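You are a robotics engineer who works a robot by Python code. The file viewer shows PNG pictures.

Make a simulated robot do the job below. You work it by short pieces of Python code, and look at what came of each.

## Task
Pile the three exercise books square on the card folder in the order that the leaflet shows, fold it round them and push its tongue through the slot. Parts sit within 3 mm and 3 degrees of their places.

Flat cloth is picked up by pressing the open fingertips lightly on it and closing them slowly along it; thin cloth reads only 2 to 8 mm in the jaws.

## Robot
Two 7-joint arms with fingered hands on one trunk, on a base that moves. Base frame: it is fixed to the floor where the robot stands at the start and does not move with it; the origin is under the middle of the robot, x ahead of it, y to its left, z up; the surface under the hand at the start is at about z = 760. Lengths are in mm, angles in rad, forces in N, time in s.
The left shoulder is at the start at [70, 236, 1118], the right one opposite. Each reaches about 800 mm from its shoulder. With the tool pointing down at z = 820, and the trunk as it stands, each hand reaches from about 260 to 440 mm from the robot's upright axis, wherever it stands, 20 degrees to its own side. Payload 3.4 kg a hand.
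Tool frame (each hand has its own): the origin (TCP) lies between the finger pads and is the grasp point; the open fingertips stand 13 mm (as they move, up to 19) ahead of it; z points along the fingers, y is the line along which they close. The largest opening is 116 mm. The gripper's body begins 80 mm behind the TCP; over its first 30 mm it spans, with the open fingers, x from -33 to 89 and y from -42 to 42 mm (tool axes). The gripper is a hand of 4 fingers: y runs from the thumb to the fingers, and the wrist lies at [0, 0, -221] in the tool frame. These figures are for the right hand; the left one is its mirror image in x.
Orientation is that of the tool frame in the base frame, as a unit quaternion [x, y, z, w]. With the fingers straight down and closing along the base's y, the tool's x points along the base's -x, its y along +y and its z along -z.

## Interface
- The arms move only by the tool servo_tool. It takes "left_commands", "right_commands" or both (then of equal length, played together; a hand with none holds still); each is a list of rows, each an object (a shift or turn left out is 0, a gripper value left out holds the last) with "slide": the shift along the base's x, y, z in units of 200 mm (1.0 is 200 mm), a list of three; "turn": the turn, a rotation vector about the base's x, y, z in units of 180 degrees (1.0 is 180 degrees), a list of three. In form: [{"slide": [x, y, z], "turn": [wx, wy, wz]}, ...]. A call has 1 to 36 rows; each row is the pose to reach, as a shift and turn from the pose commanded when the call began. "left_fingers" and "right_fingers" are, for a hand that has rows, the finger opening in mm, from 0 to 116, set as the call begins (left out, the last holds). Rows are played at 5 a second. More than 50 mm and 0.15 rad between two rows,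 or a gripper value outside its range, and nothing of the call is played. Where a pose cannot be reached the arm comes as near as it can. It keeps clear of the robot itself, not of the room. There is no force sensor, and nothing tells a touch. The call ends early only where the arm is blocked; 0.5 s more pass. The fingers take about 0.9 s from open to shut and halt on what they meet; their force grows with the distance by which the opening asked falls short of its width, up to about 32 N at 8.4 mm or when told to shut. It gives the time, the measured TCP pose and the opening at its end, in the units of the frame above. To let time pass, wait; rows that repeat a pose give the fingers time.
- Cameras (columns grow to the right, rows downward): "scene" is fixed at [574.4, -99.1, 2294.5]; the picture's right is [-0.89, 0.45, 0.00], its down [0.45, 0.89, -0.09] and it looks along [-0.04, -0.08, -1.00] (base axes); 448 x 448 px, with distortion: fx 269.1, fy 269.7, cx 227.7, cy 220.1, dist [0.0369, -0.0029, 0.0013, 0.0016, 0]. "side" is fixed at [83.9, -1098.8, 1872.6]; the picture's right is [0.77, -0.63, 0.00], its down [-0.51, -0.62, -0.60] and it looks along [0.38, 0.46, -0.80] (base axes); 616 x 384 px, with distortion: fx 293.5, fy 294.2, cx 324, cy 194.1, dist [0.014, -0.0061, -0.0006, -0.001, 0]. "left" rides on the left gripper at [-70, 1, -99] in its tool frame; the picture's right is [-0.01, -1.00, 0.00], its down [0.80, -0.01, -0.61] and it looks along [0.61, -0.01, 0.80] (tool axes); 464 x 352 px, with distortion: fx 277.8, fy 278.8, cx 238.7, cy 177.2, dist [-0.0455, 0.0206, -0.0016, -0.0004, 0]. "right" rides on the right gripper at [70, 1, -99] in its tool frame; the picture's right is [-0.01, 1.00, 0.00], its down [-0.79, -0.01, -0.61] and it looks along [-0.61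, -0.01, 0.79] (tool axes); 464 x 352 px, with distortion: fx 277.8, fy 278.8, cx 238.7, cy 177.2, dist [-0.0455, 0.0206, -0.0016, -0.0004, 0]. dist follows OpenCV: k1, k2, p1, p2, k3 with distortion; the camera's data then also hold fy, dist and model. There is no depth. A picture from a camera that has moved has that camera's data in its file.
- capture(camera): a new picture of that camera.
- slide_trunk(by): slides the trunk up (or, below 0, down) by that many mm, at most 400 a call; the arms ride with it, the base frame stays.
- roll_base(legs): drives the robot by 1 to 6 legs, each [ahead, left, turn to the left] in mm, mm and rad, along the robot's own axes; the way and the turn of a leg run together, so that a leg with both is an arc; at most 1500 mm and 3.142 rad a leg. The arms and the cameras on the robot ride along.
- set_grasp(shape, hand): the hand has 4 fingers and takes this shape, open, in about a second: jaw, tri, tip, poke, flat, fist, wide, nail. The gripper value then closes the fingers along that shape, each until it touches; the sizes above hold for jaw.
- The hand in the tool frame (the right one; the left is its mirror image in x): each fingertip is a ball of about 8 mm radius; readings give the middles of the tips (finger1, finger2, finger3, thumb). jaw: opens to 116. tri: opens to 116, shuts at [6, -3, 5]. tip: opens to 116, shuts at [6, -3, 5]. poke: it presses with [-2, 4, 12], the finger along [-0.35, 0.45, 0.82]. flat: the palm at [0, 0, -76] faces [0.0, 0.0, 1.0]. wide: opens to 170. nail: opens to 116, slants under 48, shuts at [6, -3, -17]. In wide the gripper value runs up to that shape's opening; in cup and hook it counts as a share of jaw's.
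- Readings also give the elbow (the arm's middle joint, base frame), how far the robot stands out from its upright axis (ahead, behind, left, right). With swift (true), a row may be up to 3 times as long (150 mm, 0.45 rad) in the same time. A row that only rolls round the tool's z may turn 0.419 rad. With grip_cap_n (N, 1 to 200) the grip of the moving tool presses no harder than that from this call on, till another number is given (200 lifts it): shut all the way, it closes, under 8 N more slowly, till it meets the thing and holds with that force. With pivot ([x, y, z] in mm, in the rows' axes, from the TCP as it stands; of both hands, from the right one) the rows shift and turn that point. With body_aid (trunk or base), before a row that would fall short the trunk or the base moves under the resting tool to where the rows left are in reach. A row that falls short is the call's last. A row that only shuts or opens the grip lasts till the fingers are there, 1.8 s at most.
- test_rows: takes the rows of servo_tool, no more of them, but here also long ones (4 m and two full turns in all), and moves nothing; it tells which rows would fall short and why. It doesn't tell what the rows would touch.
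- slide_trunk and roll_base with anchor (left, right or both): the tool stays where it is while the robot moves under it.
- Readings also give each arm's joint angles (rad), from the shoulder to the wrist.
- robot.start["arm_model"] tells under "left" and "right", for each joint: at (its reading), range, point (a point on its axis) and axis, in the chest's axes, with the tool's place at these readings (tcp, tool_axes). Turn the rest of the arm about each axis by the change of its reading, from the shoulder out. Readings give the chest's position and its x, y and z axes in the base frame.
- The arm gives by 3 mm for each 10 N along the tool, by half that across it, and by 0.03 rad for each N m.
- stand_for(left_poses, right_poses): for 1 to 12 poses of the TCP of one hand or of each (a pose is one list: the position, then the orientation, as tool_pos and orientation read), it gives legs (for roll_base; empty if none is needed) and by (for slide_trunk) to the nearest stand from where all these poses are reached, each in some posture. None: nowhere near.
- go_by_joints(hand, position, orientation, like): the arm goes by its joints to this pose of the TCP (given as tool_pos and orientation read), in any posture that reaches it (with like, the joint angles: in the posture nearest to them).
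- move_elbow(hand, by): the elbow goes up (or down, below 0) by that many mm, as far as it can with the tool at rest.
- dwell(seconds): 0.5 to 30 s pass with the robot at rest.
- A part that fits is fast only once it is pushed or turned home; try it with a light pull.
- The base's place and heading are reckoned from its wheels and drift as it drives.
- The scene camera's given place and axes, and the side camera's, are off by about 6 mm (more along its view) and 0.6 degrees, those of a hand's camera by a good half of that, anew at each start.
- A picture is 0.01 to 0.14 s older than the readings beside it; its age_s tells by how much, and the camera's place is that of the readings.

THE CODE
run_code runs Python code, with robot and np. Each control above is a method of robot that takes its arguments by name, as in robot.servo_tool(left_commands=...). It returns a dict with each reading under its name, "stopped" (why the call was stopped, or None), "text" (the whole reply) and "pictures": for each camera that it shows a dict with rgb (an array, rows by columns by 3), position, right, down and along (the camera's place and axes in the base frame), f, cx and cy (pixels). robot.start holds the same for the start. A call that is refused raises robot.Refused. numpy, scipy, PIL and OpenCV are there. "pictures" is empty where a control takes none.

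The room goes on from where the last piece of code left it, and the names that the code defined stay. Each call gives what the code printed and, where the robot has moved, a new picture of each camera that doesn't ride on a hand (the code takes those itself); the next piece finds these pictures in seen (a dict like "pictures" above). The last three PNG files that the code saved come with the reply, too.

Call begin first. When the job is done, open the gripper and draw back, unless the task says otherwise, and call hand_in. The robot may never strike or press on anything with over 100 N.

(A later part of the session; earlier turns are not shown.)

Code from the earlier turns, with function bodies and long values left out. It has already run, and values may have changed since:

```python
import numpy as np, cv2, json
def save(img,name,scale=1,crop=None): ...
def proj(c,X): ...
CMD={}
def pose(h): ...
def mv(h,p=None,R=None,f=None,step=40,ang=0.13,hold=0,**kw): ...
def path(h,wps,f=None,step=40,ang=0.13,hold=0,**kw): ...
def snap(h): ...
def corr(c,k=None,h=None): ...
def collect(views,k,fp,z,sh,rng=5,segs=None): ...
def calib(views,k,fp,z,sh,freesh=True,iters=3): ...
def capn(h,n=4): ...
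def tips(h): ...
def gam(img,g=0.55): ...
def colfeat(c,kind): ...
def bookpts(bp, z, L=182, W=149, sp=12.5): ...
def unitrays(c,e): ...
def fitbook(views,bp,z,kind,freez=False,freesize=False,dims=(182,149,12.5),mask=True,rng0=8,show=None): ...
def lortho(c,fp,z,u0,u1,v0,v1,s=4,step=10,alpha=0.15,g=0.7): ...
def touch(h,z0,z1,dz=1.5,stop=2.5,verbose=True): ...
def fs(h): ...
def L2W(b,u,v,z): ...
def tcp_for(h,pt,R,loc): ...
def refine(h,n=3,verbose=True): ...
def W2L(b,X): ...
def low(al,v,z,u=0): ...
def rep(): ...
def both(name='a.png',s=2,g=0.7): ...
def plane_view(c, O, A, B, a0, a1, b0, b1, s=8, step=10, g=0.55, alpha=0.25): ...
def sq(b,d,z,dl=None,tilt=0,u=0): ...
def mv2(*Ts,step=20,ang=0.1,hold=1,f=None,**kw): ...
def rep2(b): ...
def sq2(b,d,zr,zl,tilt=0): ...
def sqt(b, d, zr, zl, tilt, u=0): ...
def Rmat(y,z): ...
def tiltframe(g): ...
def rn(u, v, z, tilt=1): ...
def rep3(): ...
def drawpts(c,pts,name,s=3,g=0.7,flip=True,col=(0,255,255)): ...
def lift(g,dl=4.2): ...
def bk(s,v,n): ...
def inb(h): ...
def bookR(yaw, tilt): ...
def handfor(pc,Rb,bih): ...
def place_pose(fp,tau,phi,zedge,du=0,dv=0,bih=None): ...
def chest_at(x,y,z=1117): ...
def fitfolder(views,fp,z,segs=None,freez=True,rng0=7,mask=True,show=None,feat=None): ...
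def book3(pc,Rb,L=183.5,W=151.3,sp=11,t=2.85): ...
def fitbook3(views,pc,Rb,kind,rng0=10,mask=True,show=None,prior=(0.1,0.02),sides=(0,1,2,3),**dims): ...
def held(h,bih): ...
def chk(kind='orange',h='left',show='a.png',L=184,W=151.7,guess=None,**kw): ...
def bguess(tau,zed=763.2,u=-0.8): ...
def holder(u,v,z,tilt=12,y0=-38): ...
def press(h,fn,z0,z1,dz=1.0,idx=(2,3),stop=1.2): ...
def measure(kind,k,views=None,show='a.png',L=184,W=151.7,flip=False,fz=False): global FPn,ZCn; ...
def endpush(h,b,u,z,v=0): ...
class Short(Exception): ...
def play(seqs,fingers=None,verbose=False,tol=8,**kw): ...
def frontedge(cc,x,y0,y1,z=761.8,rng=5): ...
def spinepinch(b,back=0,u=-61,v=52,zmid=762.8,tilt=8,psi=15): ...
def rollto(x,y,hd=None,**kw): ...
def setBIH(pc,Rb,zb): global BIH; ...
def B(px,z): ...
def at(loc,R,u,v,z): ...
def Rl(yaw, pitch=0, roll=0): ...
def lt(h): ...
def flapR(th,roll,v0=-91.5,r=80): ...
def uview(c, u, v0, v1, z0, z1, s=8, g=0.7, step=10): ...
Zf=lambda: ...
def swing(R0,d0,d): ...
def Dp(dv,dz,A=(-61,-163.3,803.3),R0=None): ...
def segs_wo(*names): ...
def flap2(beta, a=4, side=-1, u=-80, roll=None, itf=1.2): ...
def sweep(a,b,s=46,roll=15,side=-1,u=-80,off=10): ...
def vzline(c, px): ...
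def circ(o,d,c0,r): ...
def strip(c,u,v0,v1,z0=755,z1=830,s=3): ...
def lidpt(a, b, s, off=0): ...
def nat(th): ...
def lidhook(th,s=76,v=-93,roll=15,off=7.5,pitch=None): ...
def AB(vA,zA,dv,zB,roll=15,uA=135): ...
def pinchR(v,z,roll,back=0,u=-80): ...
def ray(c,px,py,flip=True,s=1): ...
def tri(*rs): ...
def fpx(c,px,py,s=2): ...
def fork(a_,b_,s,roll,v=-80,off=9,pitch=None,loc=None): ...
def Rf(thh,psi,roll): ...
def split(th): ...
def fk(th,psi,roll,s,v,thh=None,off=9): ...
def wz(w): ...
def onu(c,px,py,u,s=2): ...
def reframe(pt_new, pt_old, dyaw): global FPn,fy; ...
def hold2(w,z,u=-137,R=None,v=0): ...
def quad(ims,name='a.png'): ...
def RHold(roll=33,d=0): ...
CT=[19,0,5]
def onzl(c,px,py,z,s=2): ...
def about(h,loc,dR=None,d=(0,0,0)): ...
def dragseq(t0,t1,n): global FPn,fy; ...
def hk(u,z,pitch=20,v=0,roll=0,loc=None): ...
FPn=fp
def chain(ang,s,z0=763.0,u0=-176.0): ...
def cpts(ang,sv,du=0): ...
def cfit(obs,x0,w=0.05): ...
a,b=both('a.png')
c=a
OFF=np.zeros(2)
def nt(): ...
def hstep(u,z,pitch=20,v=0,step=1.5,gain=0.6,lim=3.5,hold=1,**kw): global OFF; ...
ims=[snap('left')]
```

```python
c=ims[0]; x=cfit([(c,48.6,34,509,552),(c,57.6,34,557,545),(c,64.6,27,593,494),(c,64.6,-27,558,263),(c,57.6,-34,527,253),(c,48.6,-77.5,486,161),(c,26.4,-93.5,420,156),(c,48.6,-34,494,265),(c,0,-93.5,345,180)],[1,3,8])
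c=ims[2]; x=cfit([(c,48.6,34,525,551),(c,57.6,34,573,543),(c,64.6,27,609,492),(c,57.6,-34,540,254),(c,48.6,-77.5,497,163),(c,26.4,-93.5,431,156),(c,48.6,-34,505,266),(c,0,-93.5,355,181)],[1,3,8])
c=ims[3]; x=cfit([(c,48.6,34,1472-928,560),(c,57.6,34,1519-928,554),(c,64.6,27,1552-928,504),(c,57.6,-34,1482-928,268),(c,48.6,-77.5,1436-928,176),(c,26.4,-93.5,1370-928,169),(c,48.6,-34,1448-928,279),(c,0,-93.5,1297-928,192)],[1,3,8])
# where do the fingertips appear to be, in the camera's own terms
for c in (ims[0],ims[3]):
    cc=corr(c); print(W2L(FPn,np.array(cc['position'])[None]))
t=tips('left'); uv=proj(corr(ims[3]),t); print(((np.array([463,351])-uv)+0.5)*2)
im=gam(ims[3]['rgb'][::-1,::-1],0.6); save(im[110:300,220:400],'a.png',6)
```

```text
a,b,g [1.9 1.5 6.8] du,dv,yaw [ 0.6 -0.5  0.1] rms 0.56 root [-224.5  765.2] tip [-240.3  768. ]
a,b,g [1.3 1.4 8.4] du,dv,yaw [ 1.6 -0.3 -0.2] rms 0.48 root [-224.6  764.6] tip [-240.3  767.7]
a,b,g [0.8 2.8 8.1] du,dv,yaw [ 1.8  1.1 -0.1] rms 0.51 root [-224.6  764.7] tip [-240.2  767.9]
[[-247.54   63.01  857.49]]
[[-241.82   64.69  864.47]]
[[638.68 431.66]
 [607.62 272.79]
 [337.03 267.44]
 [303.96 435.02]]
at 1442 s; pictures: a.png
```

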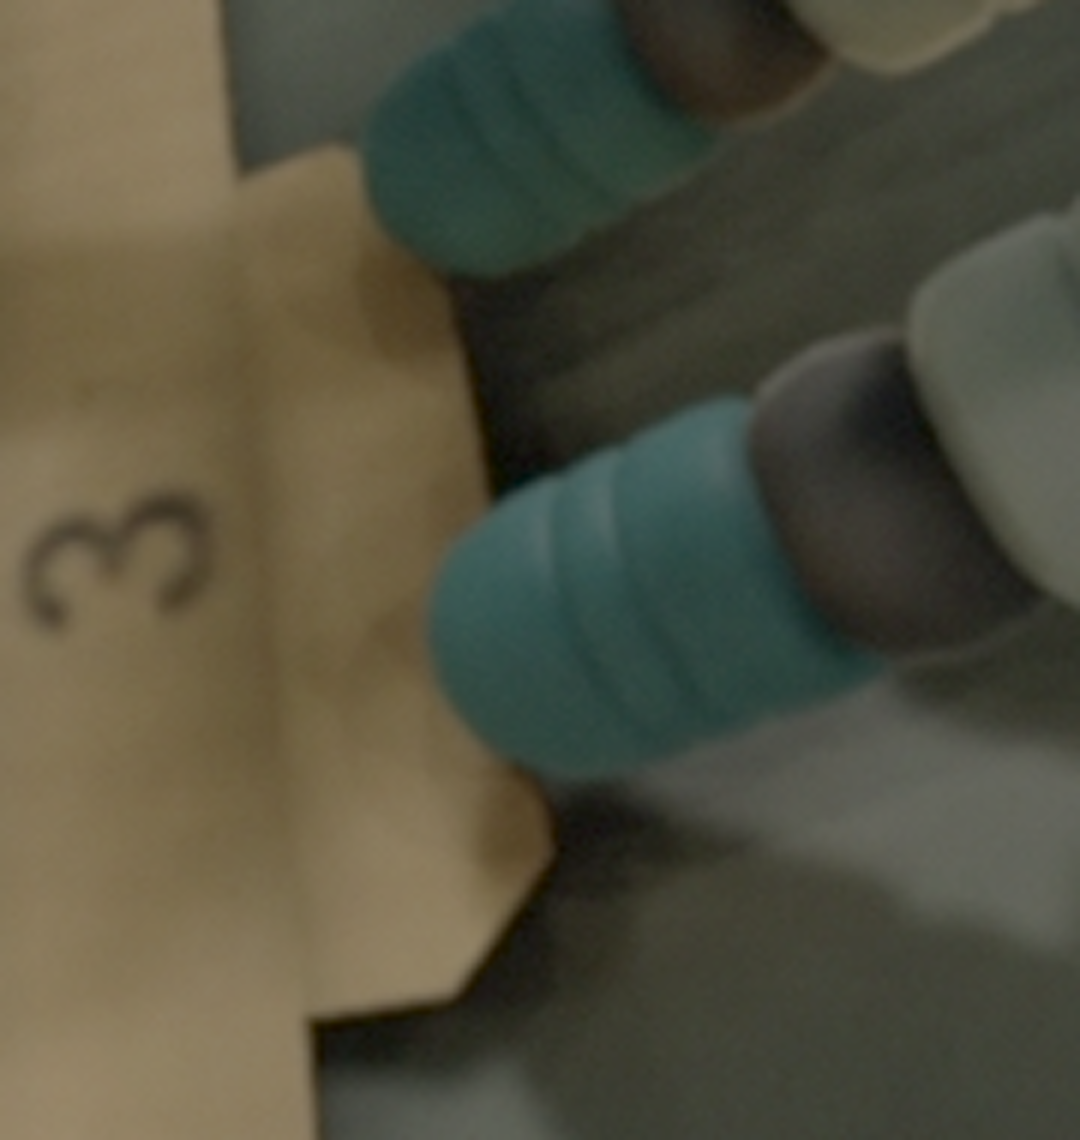

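```python
def fitc(c,pts,x0=[1,3,8]):
    names={'rl':(48.6,34),'sl':(57.6,34),'el':(64.6,27),'er':(64.6,-27),'sr':(57.6,-34),'rr':(48.6,-34),'shr':(48.6,-77.5),'or':(26.4,-93.5),'ir':(0,-93.5),'shl':(48.6,77.5),'ol':(26.4,93.5),'il':(0,93.5)}
    return cfit([(c,*names[k],p[0]%928,p[1]%704) for k,p in pts.items()],x0)
hstep(-251,776,step=3); hstep(-251,769,step=3); hstep(-247,768.5)
ims=[]
for u in (-245.3,-243.8,-242.6):
    hstep(u,768.6,gain=0.4); ims.append(snap('left'))
ims.append(snap('right')); quad(ims); lt('left'); lt('right')
```

```text
aim (-251, 776) got [-250.2    0.2  777.5] off [ 0.7 -2.8]
aim (-251, 769) got [-251.4    0.5  769.5] off [ 0.9 -3.1]
aim (-247, 768.5) got [-247.4    0.9  769. ] off [ 1.2 -3.4]
aim (-245.3, 768.6) got [-244.9    2.3  769.3] off [ 1.  -3.5]
aim (-243.8, 768.6) got [-244.5    0.9  769.3] off [ 1.2 -3.5]
aim (-242.6, 768.6) got [-243.5    2.3  768.8] off [ 1.6 -3.5]
left tips(u,v,z) [[-243.5, 21.0, 768.7], [-243.5, -16.4, 768.8], [-190.9, -17.5, 787.5], [-190.5, 22.0, 787.6]] w 46.5 err [-2.4  1.8  2.7]
right tips(u,v,z) [[-105.9, -33.5, 794.4], [-105.1, -1.8, 814.8], [-49.7, -1.7, 815.3], [-50.1, -34.3, 794.6]] w 39.5 err [-0.3  0.2  9.1]
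at 1449 s; pictures: scene, side, a.png
```

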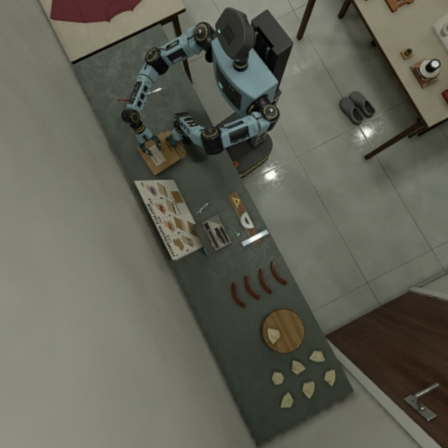

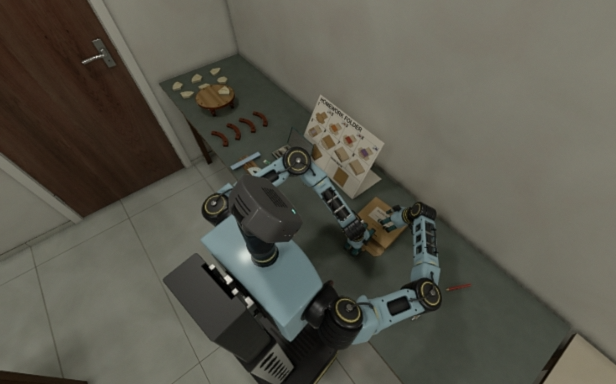

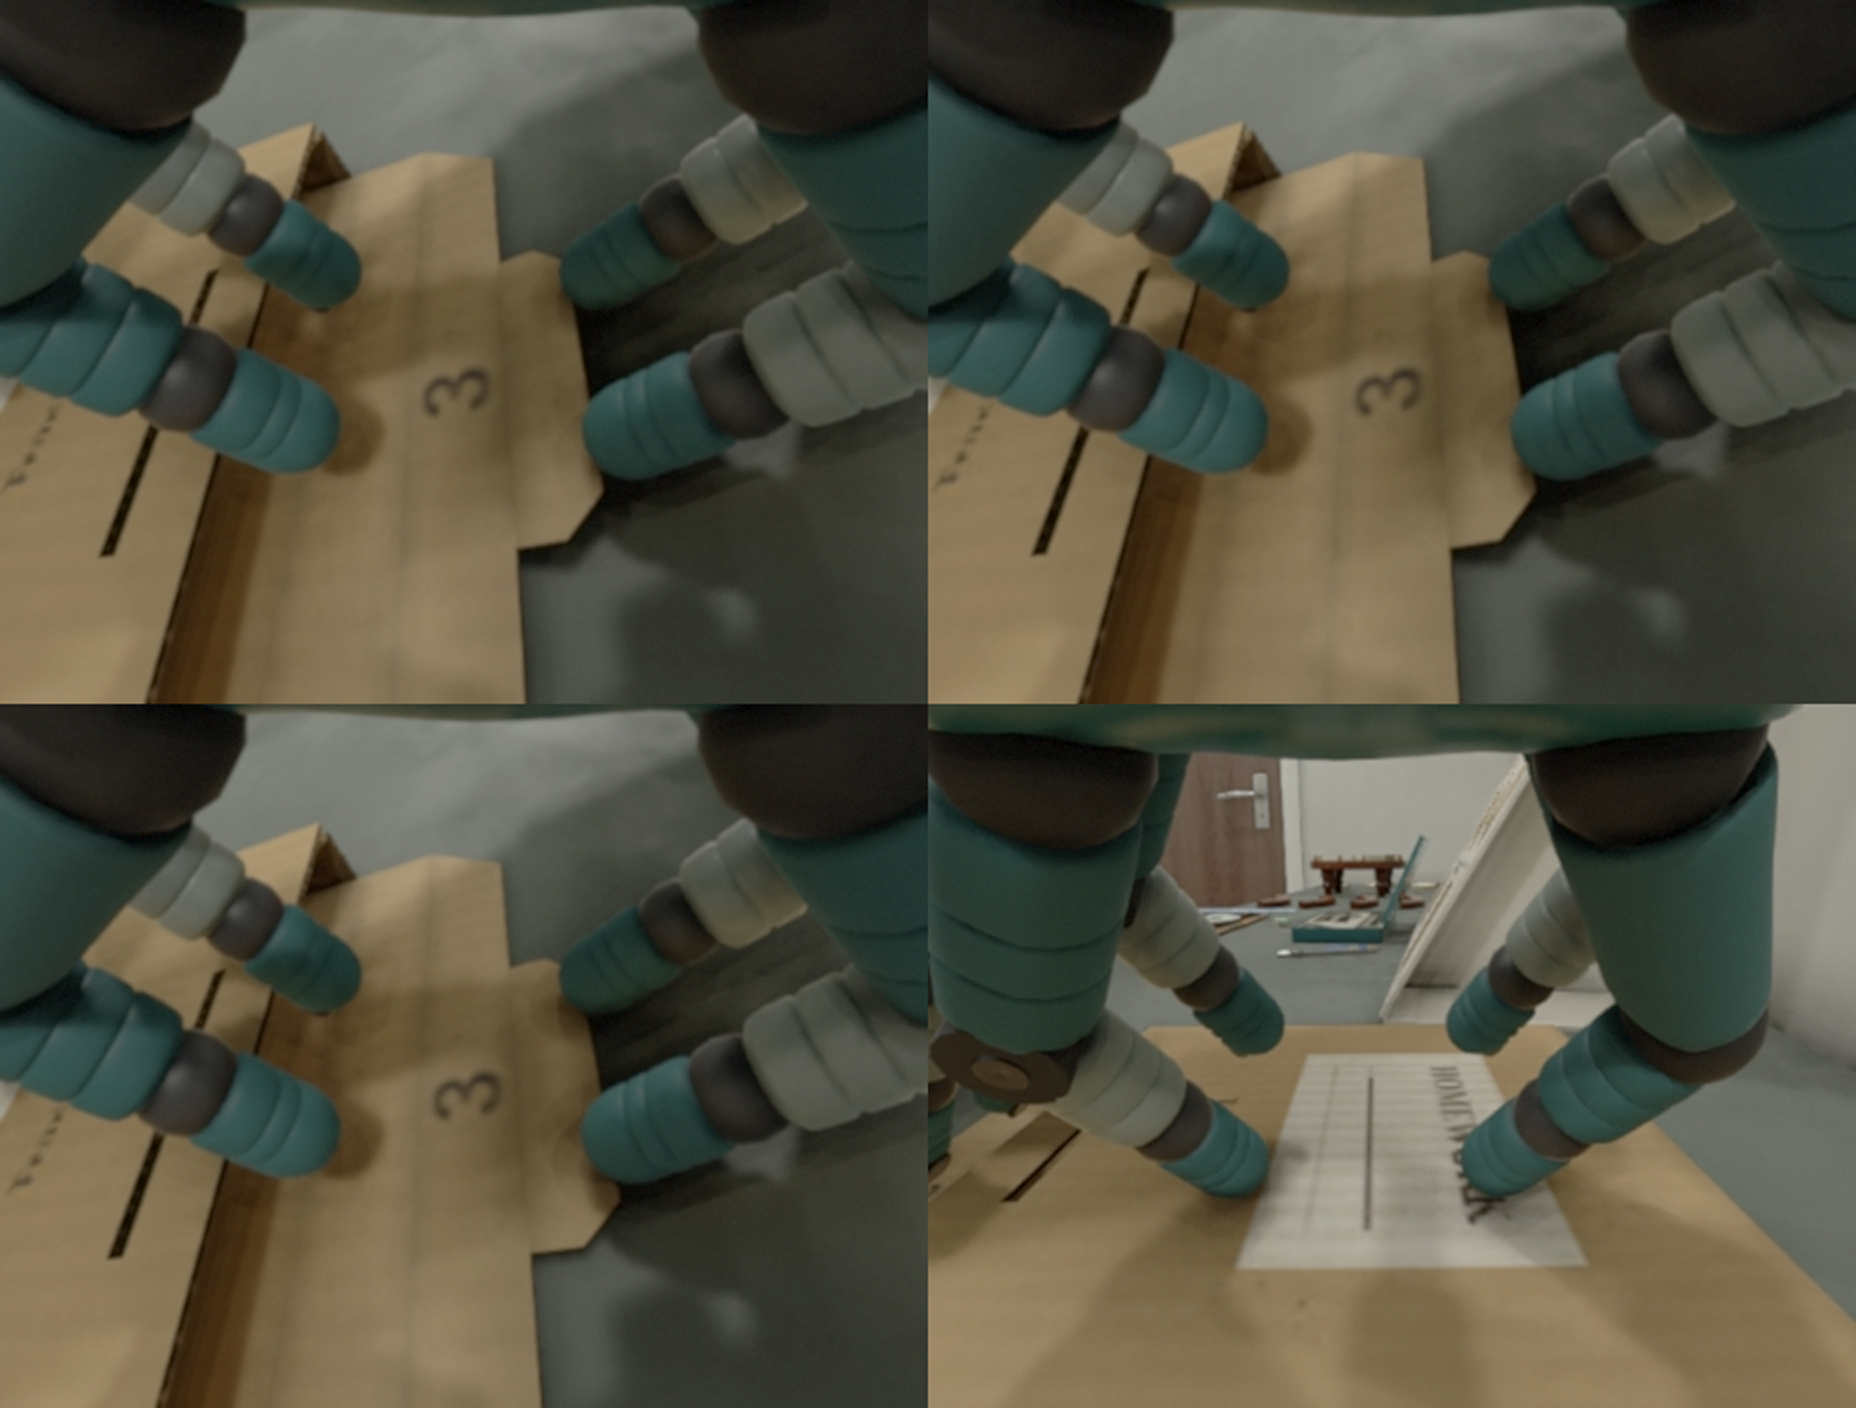

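```python
def arc(th,itf=2.5,off=(1.2,-1.5)):
    t=np.radians(th); return hk(-226.6-(16-itf)*np.cos(t)+off[0],768.5+(16-itf)*np.sin(t)+off[1])
ims=[]
mv('left',*arc(0,off=(1.2,-2.5)),step=1,hold=1,tol=14); print(nt().round(1))
for ths in ([8,16,24],[31,38,45],[52,60]):
    path('left',[arc(t) for t in ths],step=1.2,hold=1,tol=14); print(ths[-1],nt().round(1),(pose('left')[0]-CMD['left'][0]).round(1)); ims.append(snap('left'))
ims.append(snap('right')); quad(ims)
```

```text
[-242.4    1.   768.1]
24 [-242.1    1.   776.1] [-3.9  0.5  3.1]
45 [-239.8    0.7  778.8] [-4.4  0.2  1.7]
60 [-236.6    1.7  781.7] [-4.   0.8  2.2]
at 1455 s; pictures: scene, side, a.png
```

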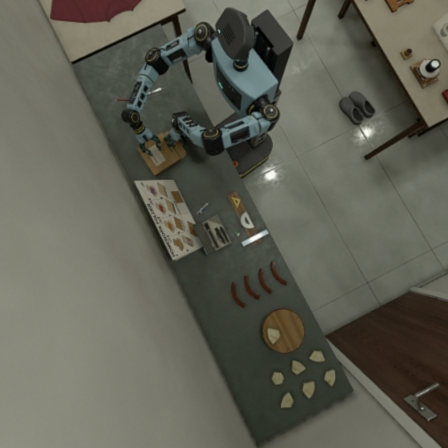

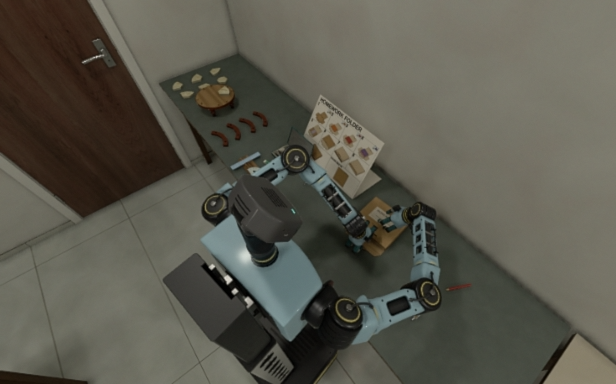

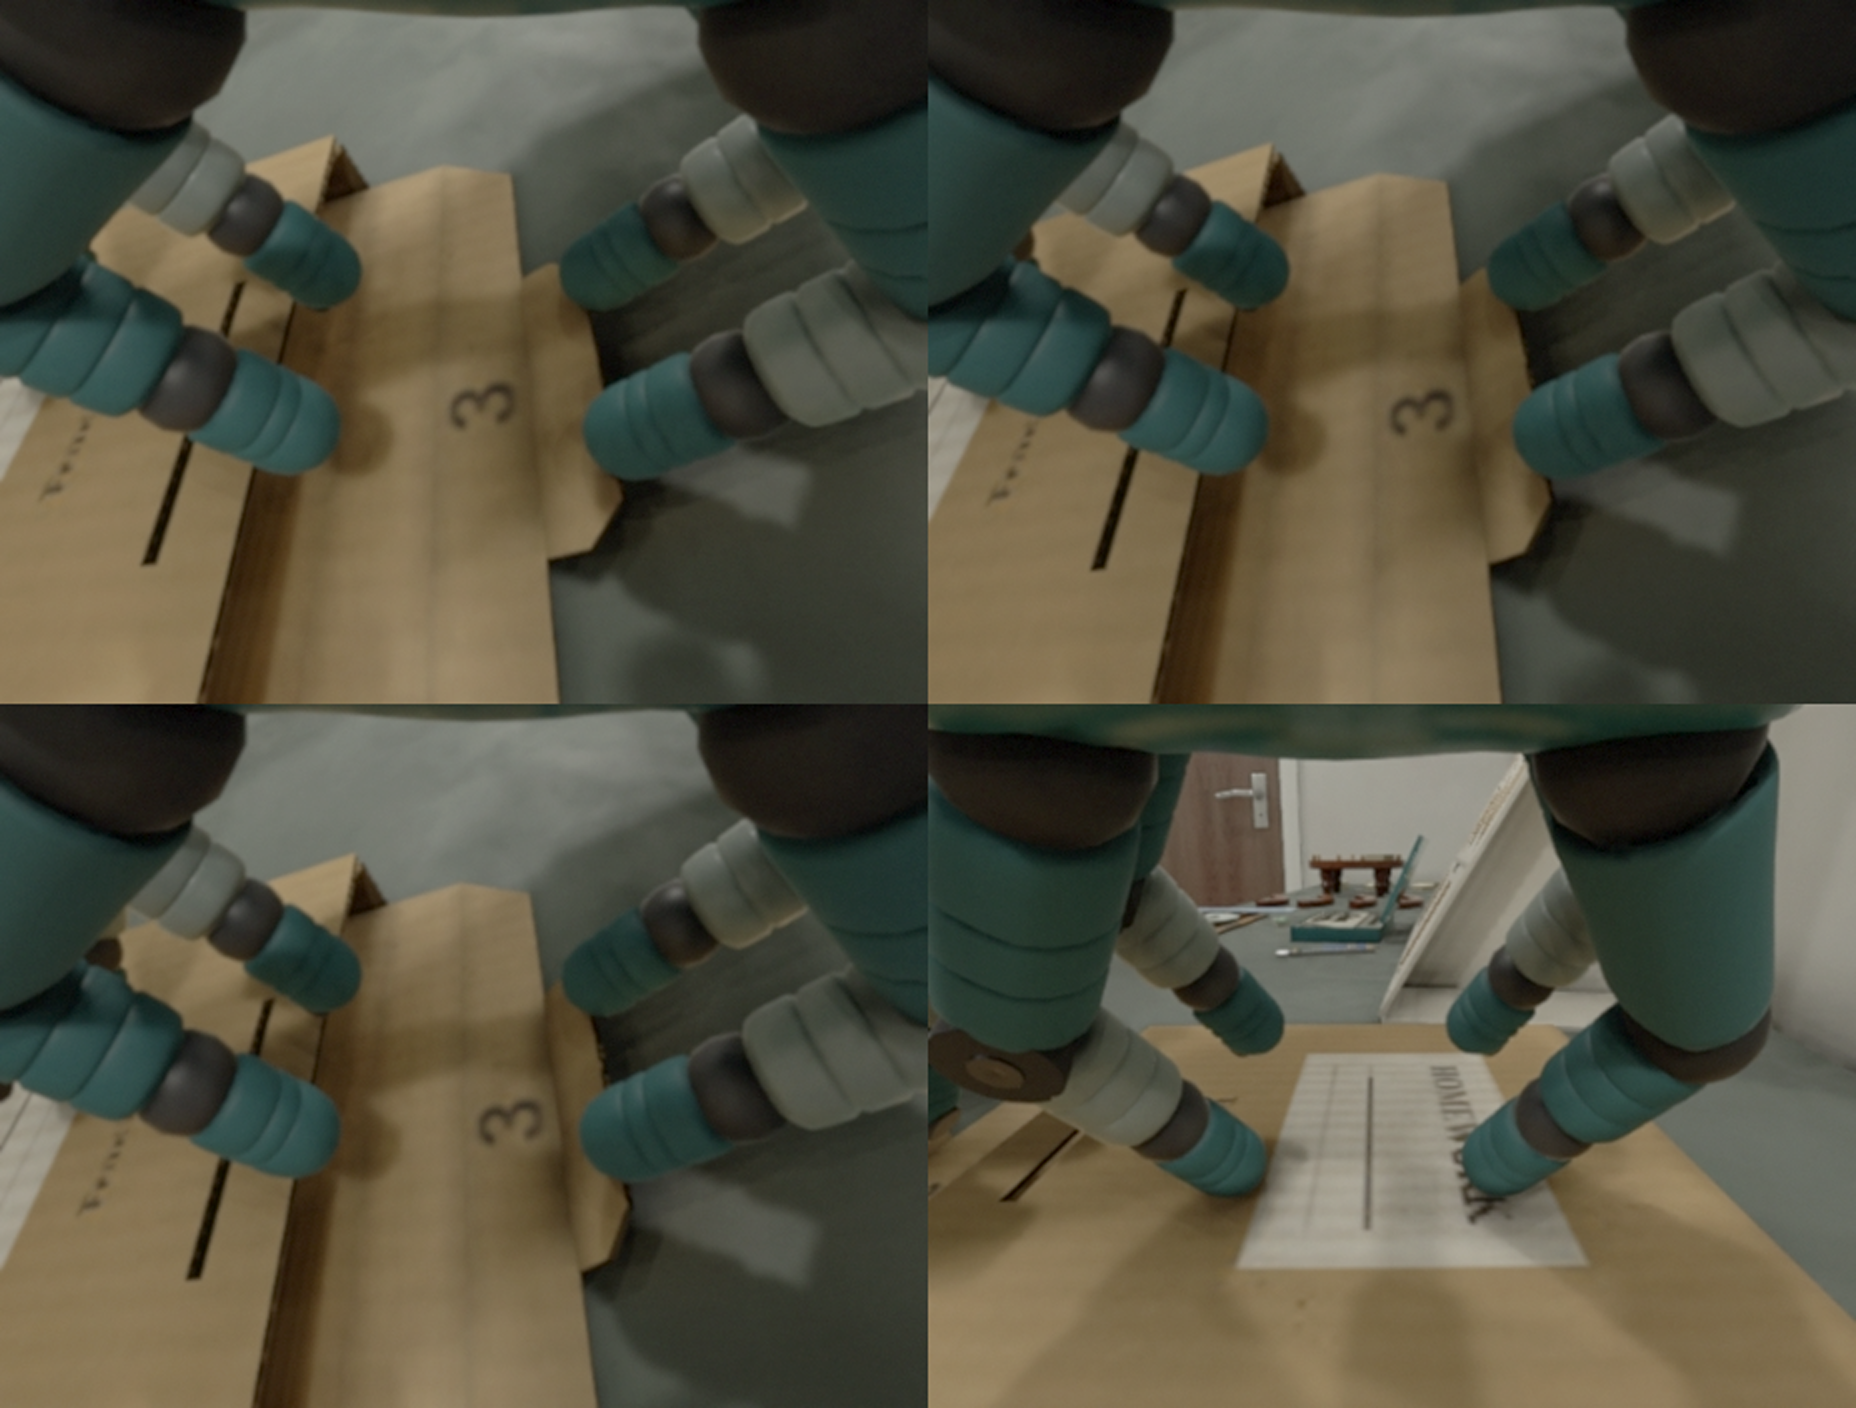

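```python
ims=[]
for ths in ([68,76],[84,92],[100,108]):
    path('left',[arc(t,itf=2.3,off=(1.6,-1.3)) for t in ths],step=1.2,hold=1,tol=14); print(ths[-1],nt().round(1),(pose('left')[0]-CMD['left'][0]).round(1)); ims.append(snap('left'))
ims.append(snap('right')); quad(ims)
```

```text
76 [-229.2    0.1  782.4] [-1.1 -0.2  1.6]
92 [-225.5    0.3  782.7] [-1.2  0.4  1.5]
108 [-221.7   -0.7  781.4] [-0.9 -0.6  0.9]
at 1459 s; pictures: scene, side, a.png
```

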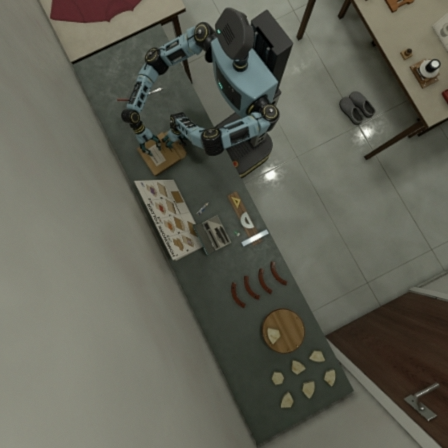

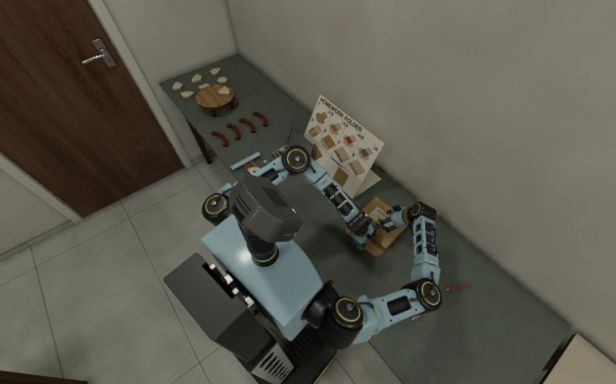

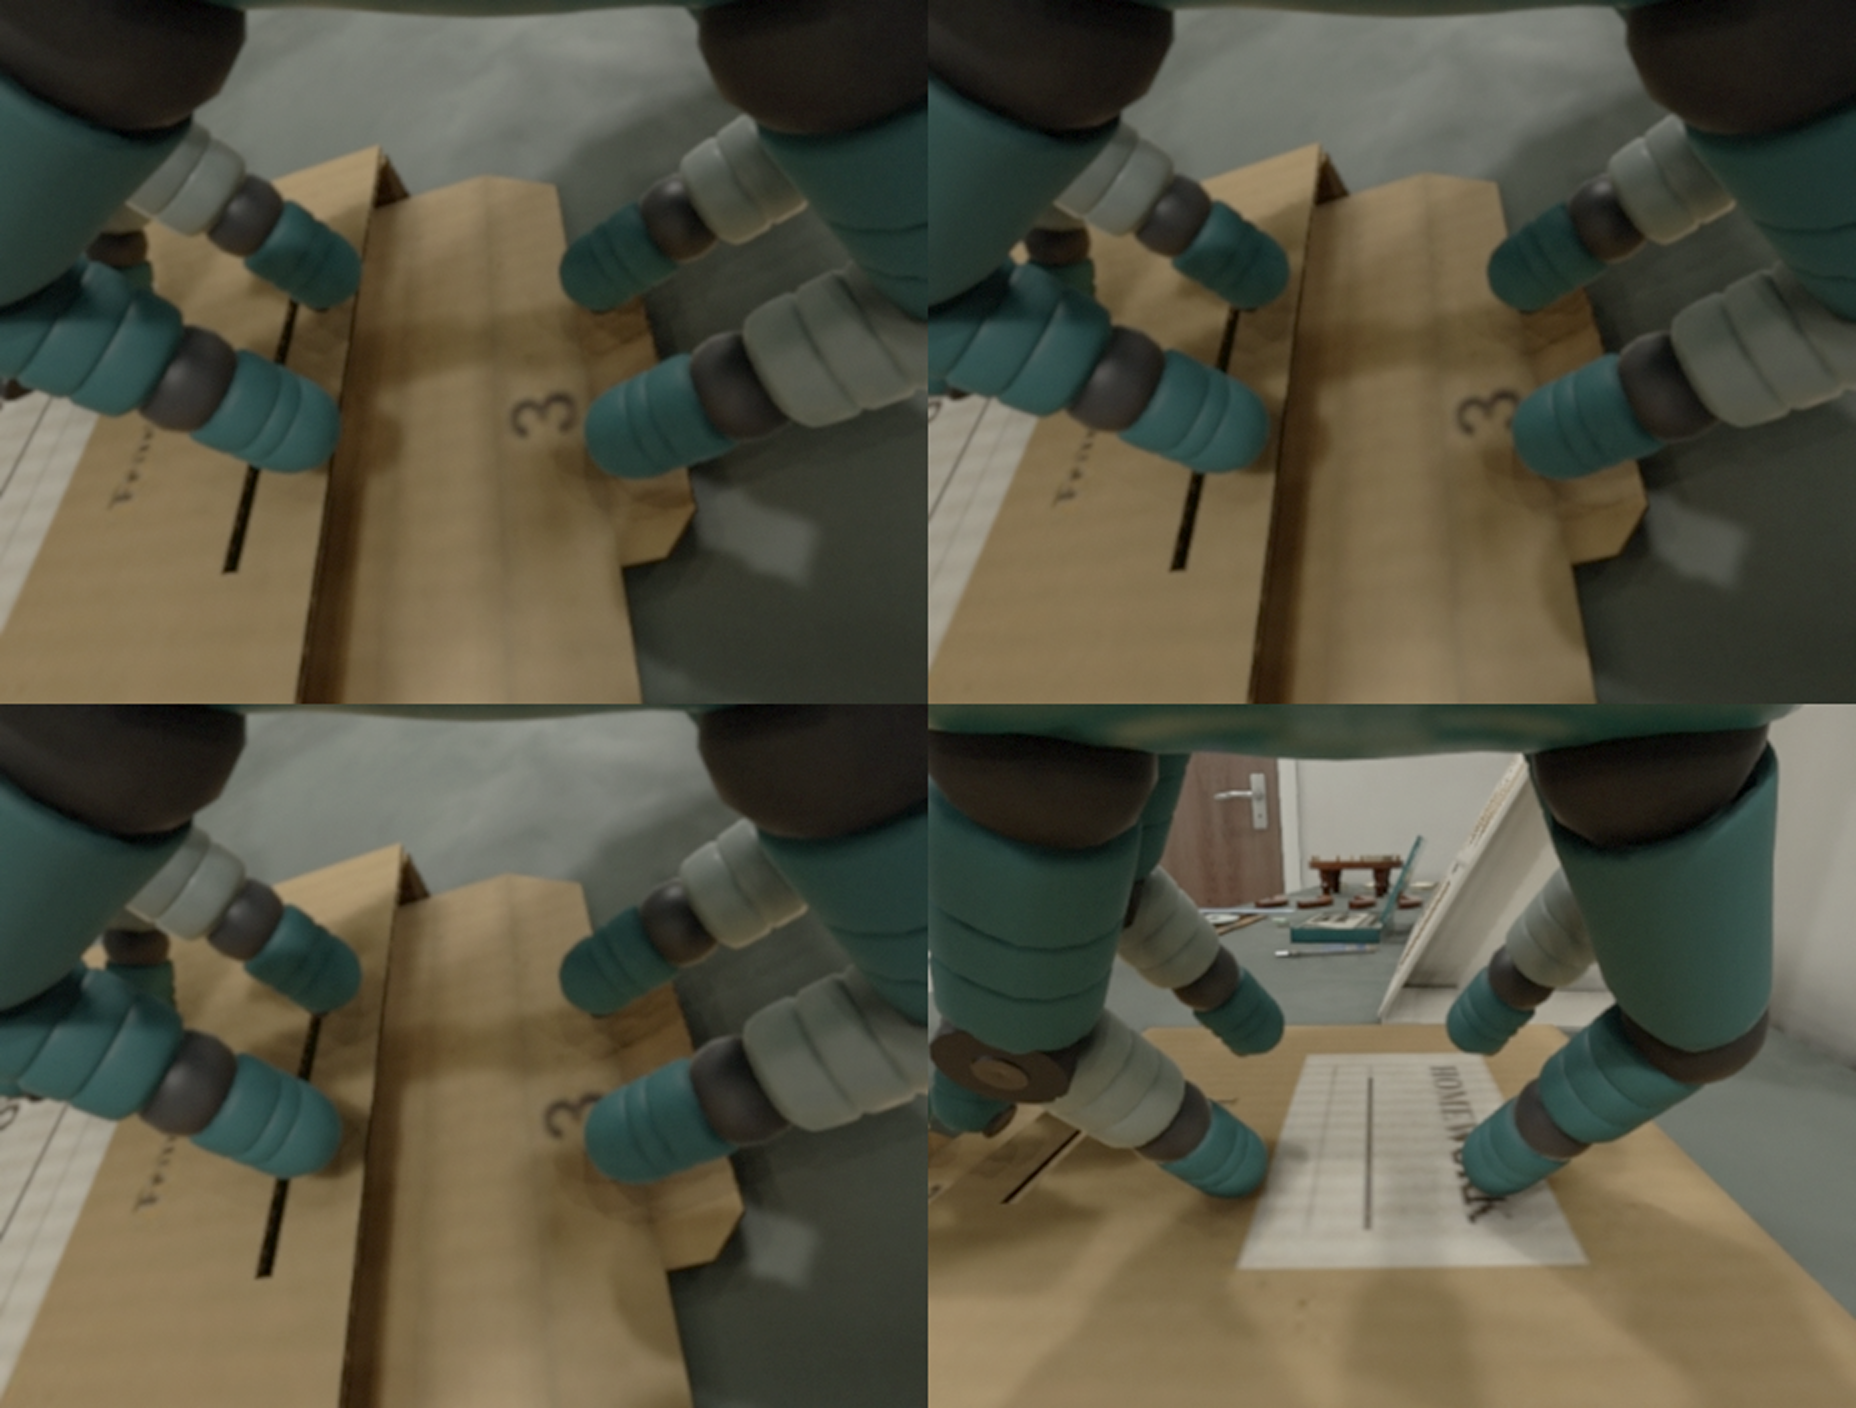

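```python
path('left',[hk(-224,792),hk(-256,790),hk(-257,776)],step=6,hold=1,tol=14)
a,b=both('a.png'); lt('left')
x=fitc(ims[0],dict(rl=(622,567),sl=(666,559),el=(696,509),shr=(556,185),ir=(410,196)),[1,3,20]) 
```

```text
left tips(u,v,z) [[-259.3, 18.9, 776.8], [-257.9, -19.3, 777.9], [-206.3, -19.5, 796.9], [-205.9, 20.0, 797.0]] w 46.7 err [-1.7 -0.2  1. ]
a,b,g [-0.  -0.  23.5] du,dv,yaw [ 1.6 -0.3 -0.1] rms 0.44 root [-224.6  763. ] tip [-239.3  769.4]
at 1462 s; pictures: scene, side, a.png
```

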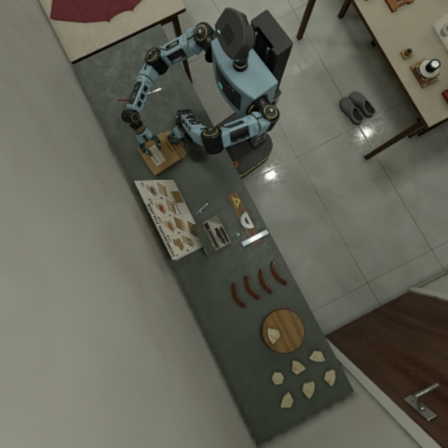

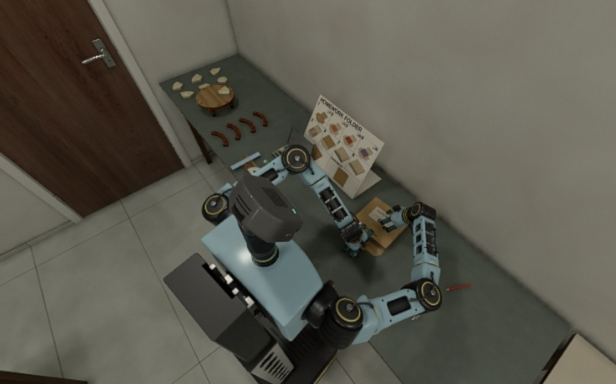

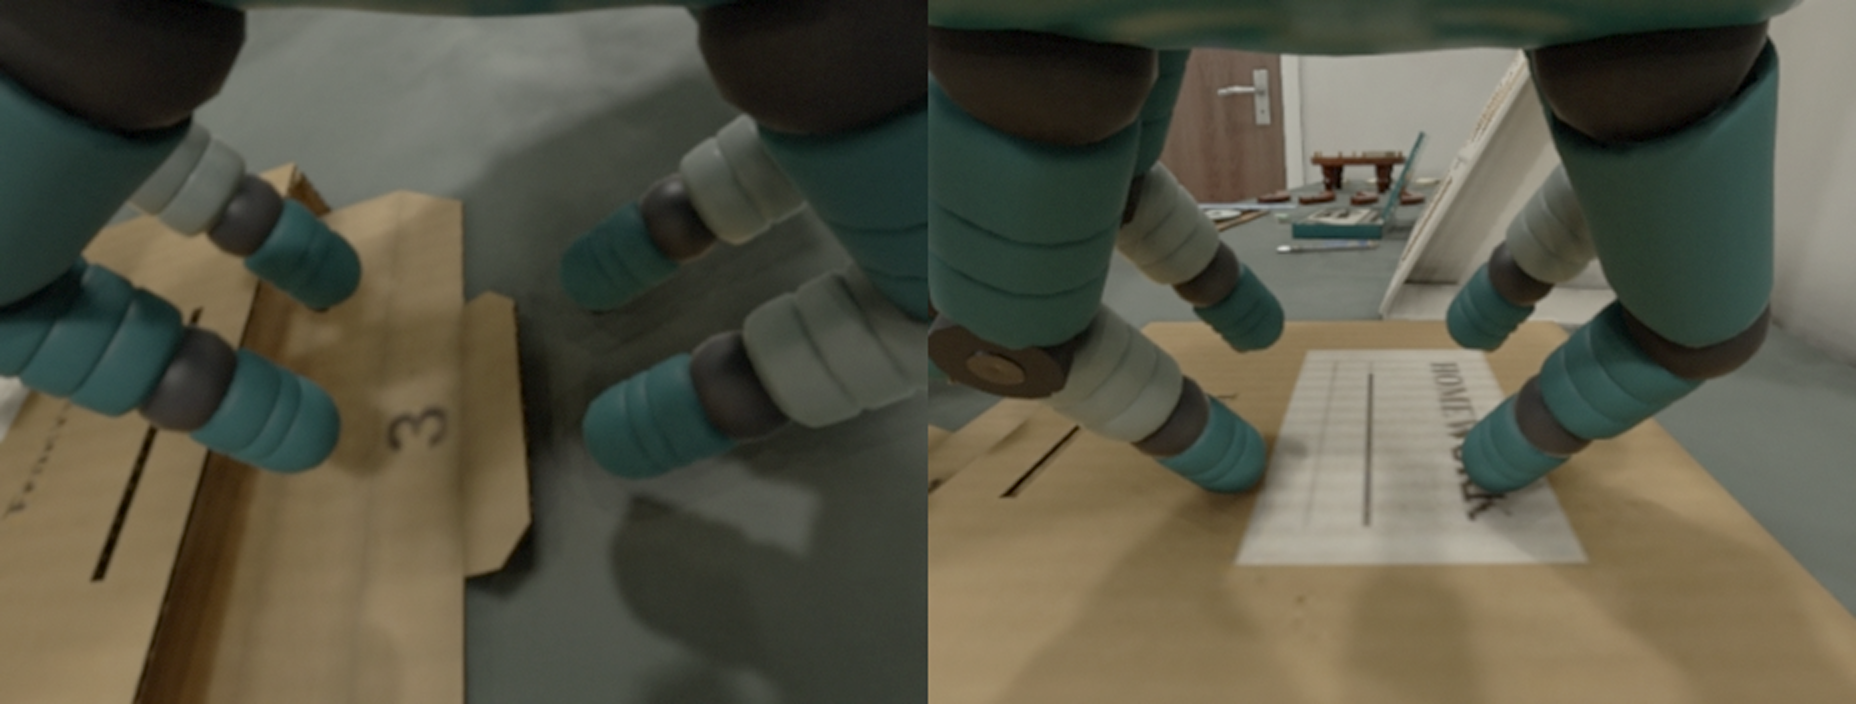

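```python
x=fitc(a,dict(rl=(465,576),sl=(502,571),el=(529,521),er=(514,300),sr=(489,292),rr=(464,303),shr=(461,201),ir=(329,212),**{'or':(401,191)}),[1,3,20])
save(gam(a['rgb'][::-1,::-1],0.6)[120:310,180:380],'a.png',5)
```

```text
a,b,g [-0.7  2.7 19.5] du,dv,yaw [0.7 1.6 0.1] rms 0.69 root [-224.6  763.4] tip [-239.5  769.3]
at 1462 s; pictures: a.png
```

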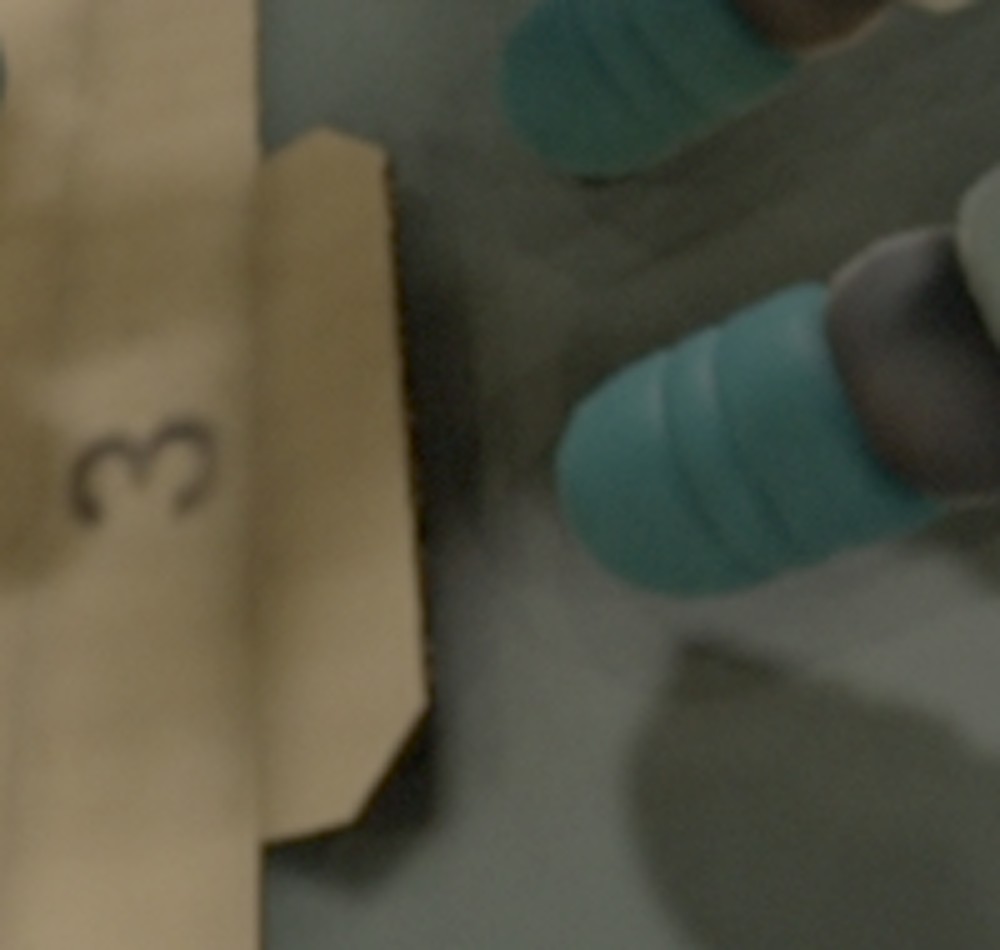

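```python
OFF=np.array([1.7,-1.0])
def ball(th,r=0,L=15.3): t=np.radians(th); return round(-231.5-L*np.cos(t),1),round(764.6+L*np.sin(t)+r,1)
hstep(-252,770.5,step=3); hstep(-248,770); hstep(-245.5,770,gain=0.5,lim=5)
ims=[snap('left')]
hstep(-244.3,771.2,gain=0.5,lim=5)
for th in (34,42,50):
    hstep(*ball(th,0,14.8),gain=0.5,lim=5); ims.append(snap('left'))
quad(ims)
```

```text
aim (-252, 770.5) got [-252.9    0.3  772. ] off [ 2.3 -1.9]
aim (-248, 770) got [-246.6   -0.7  769.9] off [ 1.4 -1.9]
aim (-245.5, 770) got [-244.6    0.8  769.7] off [ 1.  -1.8]
aim (-244.3, 771.2) got [-244.2   -0.9  771.4] off [ 0.9 -1.9]
aim (np.float64(-243.8), np.float64(772.9)) got [-244.3   -0.3  773.2] off [ 1.2 -2. ]
aim (np.float64(-242.5), np.float64(774.5)) got [-242.4   -0.4  774.4] off [ 1.1 -2. ]
aim (np.float64(-241.0), np.float64(775.9)) got [-241.8   -0.5  775.2] off [ 1.5 -1.7]
at 1468 s; pictures: scene, side, a.png
```

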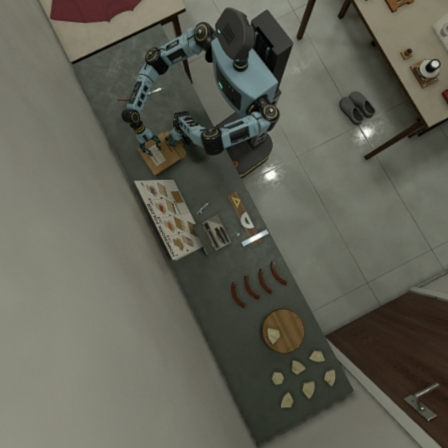

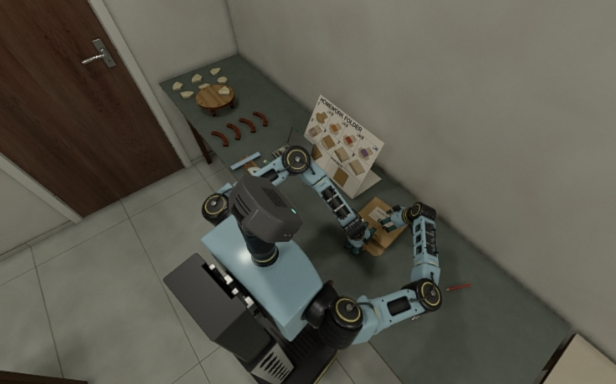

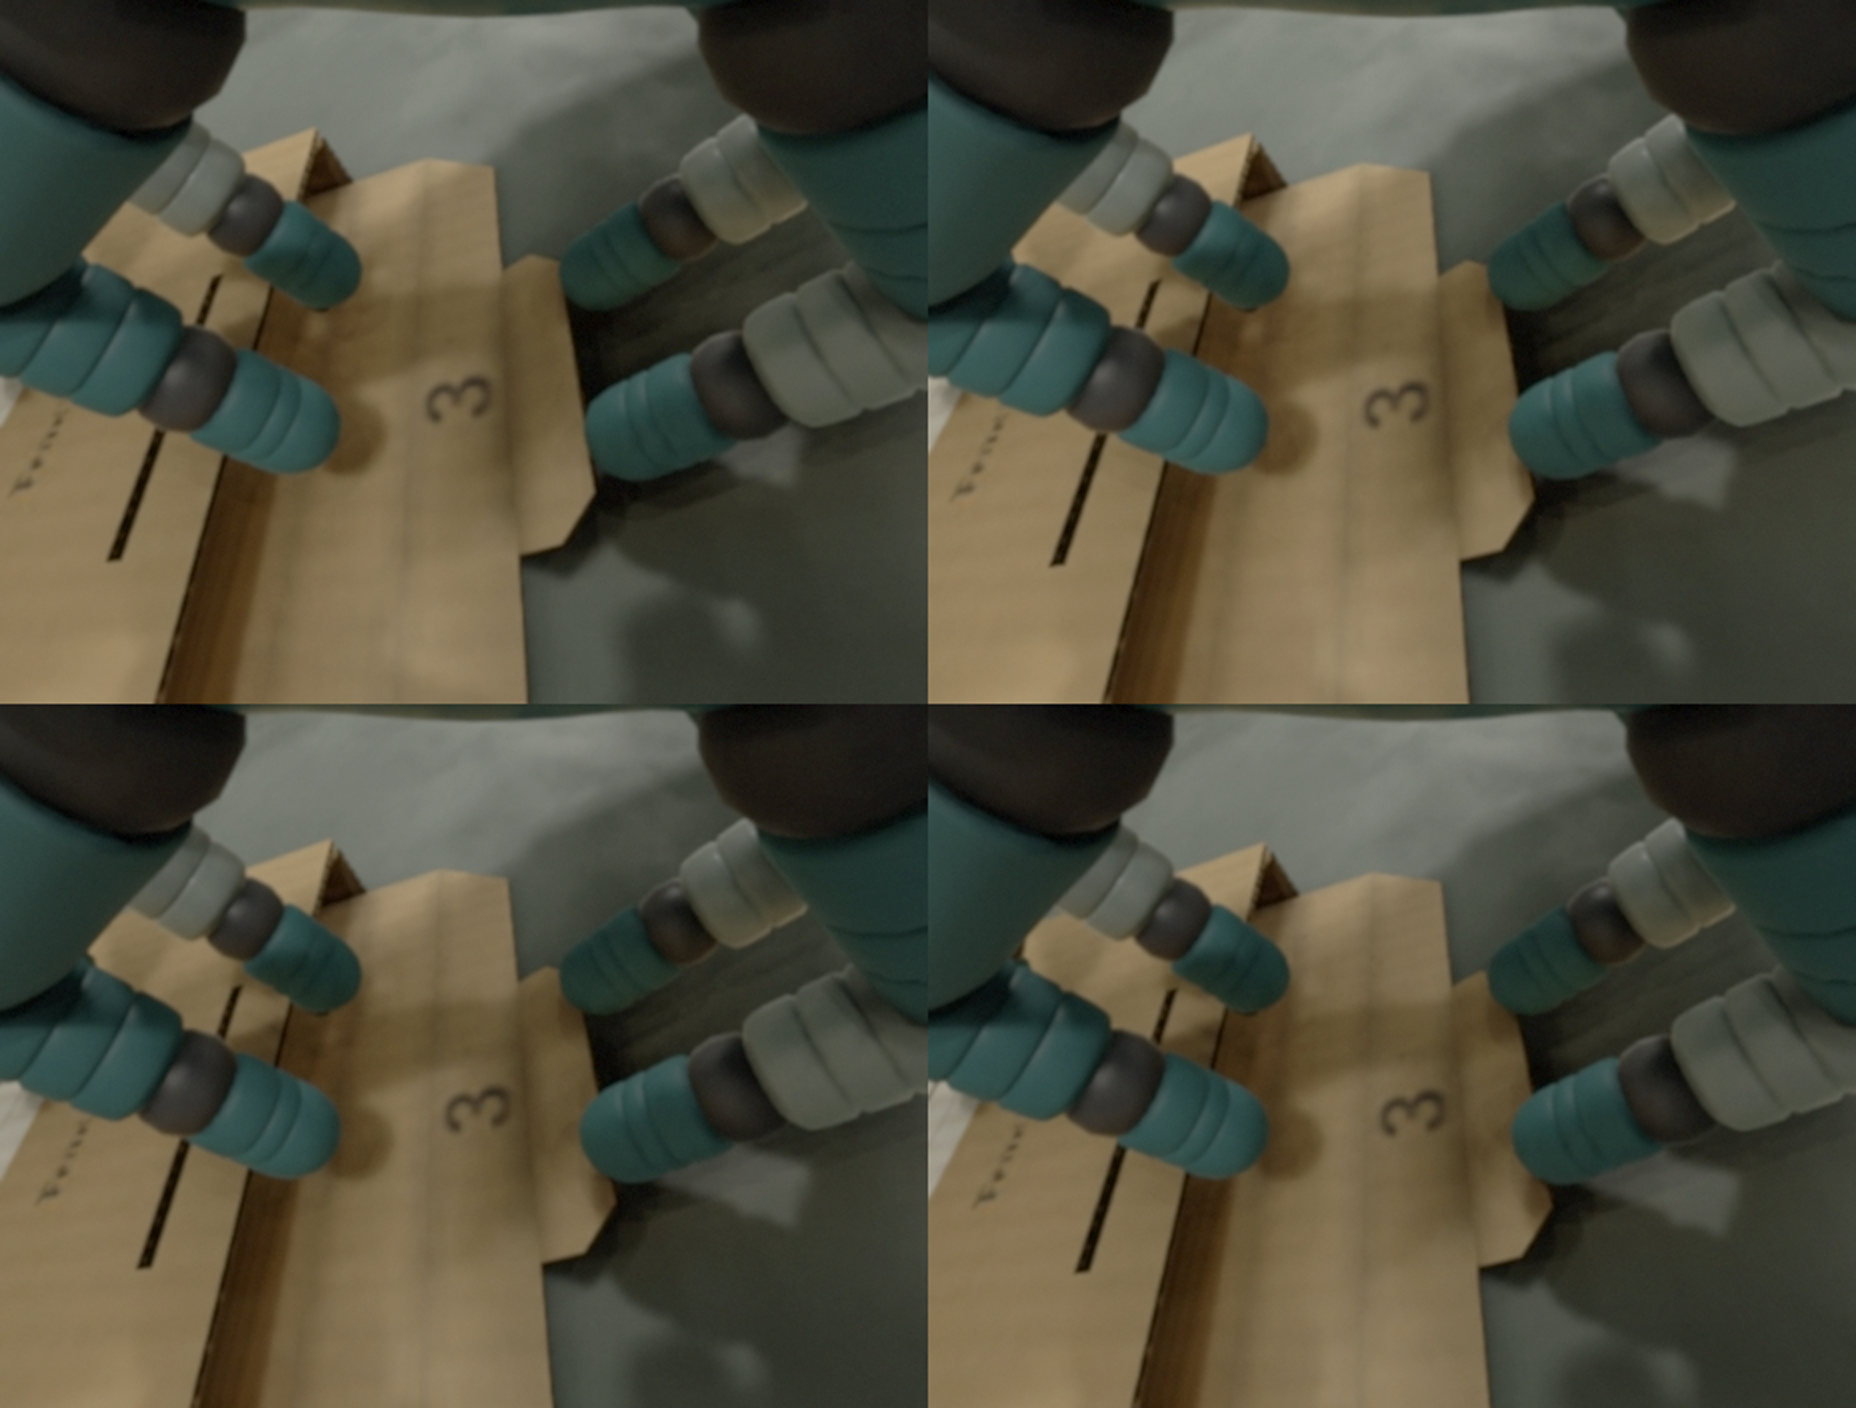

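```python
hstep(-251,775,step=3); hstep(-250,769.3,step=3); hstep(-246,768.6,gain=0.5)
ims=[]
for u,z in [(-244,768.6),(-242.5,768.8),(-241,769.8)]:
    hstep(u,z,gain=0.4,lim=4); ims.append(snap('left'))
ims.append(snap('right')); quad(ims); lt('left')
```

```text
aim (-251, 775) got [-251.3    0.9  775.7] off [ 1.7 -2.1]
aim (-250, 769.3) got [-249.7   -0.1  768.3] off [ 1.5 -1.5]
aim (-246, 768.6) got [-245.9    0.   769. ] off [ 1.5 -1.7]
aim (-244, 768.6) got [-244.4   -1.2  769.4] off [ 1.7 -2. ]
aim (-242.5, 768.8) got [-244.    -1.2  769. ] off [ 2.3 -2.1]
aim (-241, 769.8) got [-242.3    1.   769.7] off [ 2.8 -2.1]
left tips(u,v,z) [[-242.6, 20.0, 769.7], [-242.0, -18.0, 769.7], [-189.5, -18.6, 789.2], [-189.1, 20.9, 789.4]] w 46.9 err [-3.4  0.5  1.8]
at 1475 s; pictures: scene, side, a.png
```

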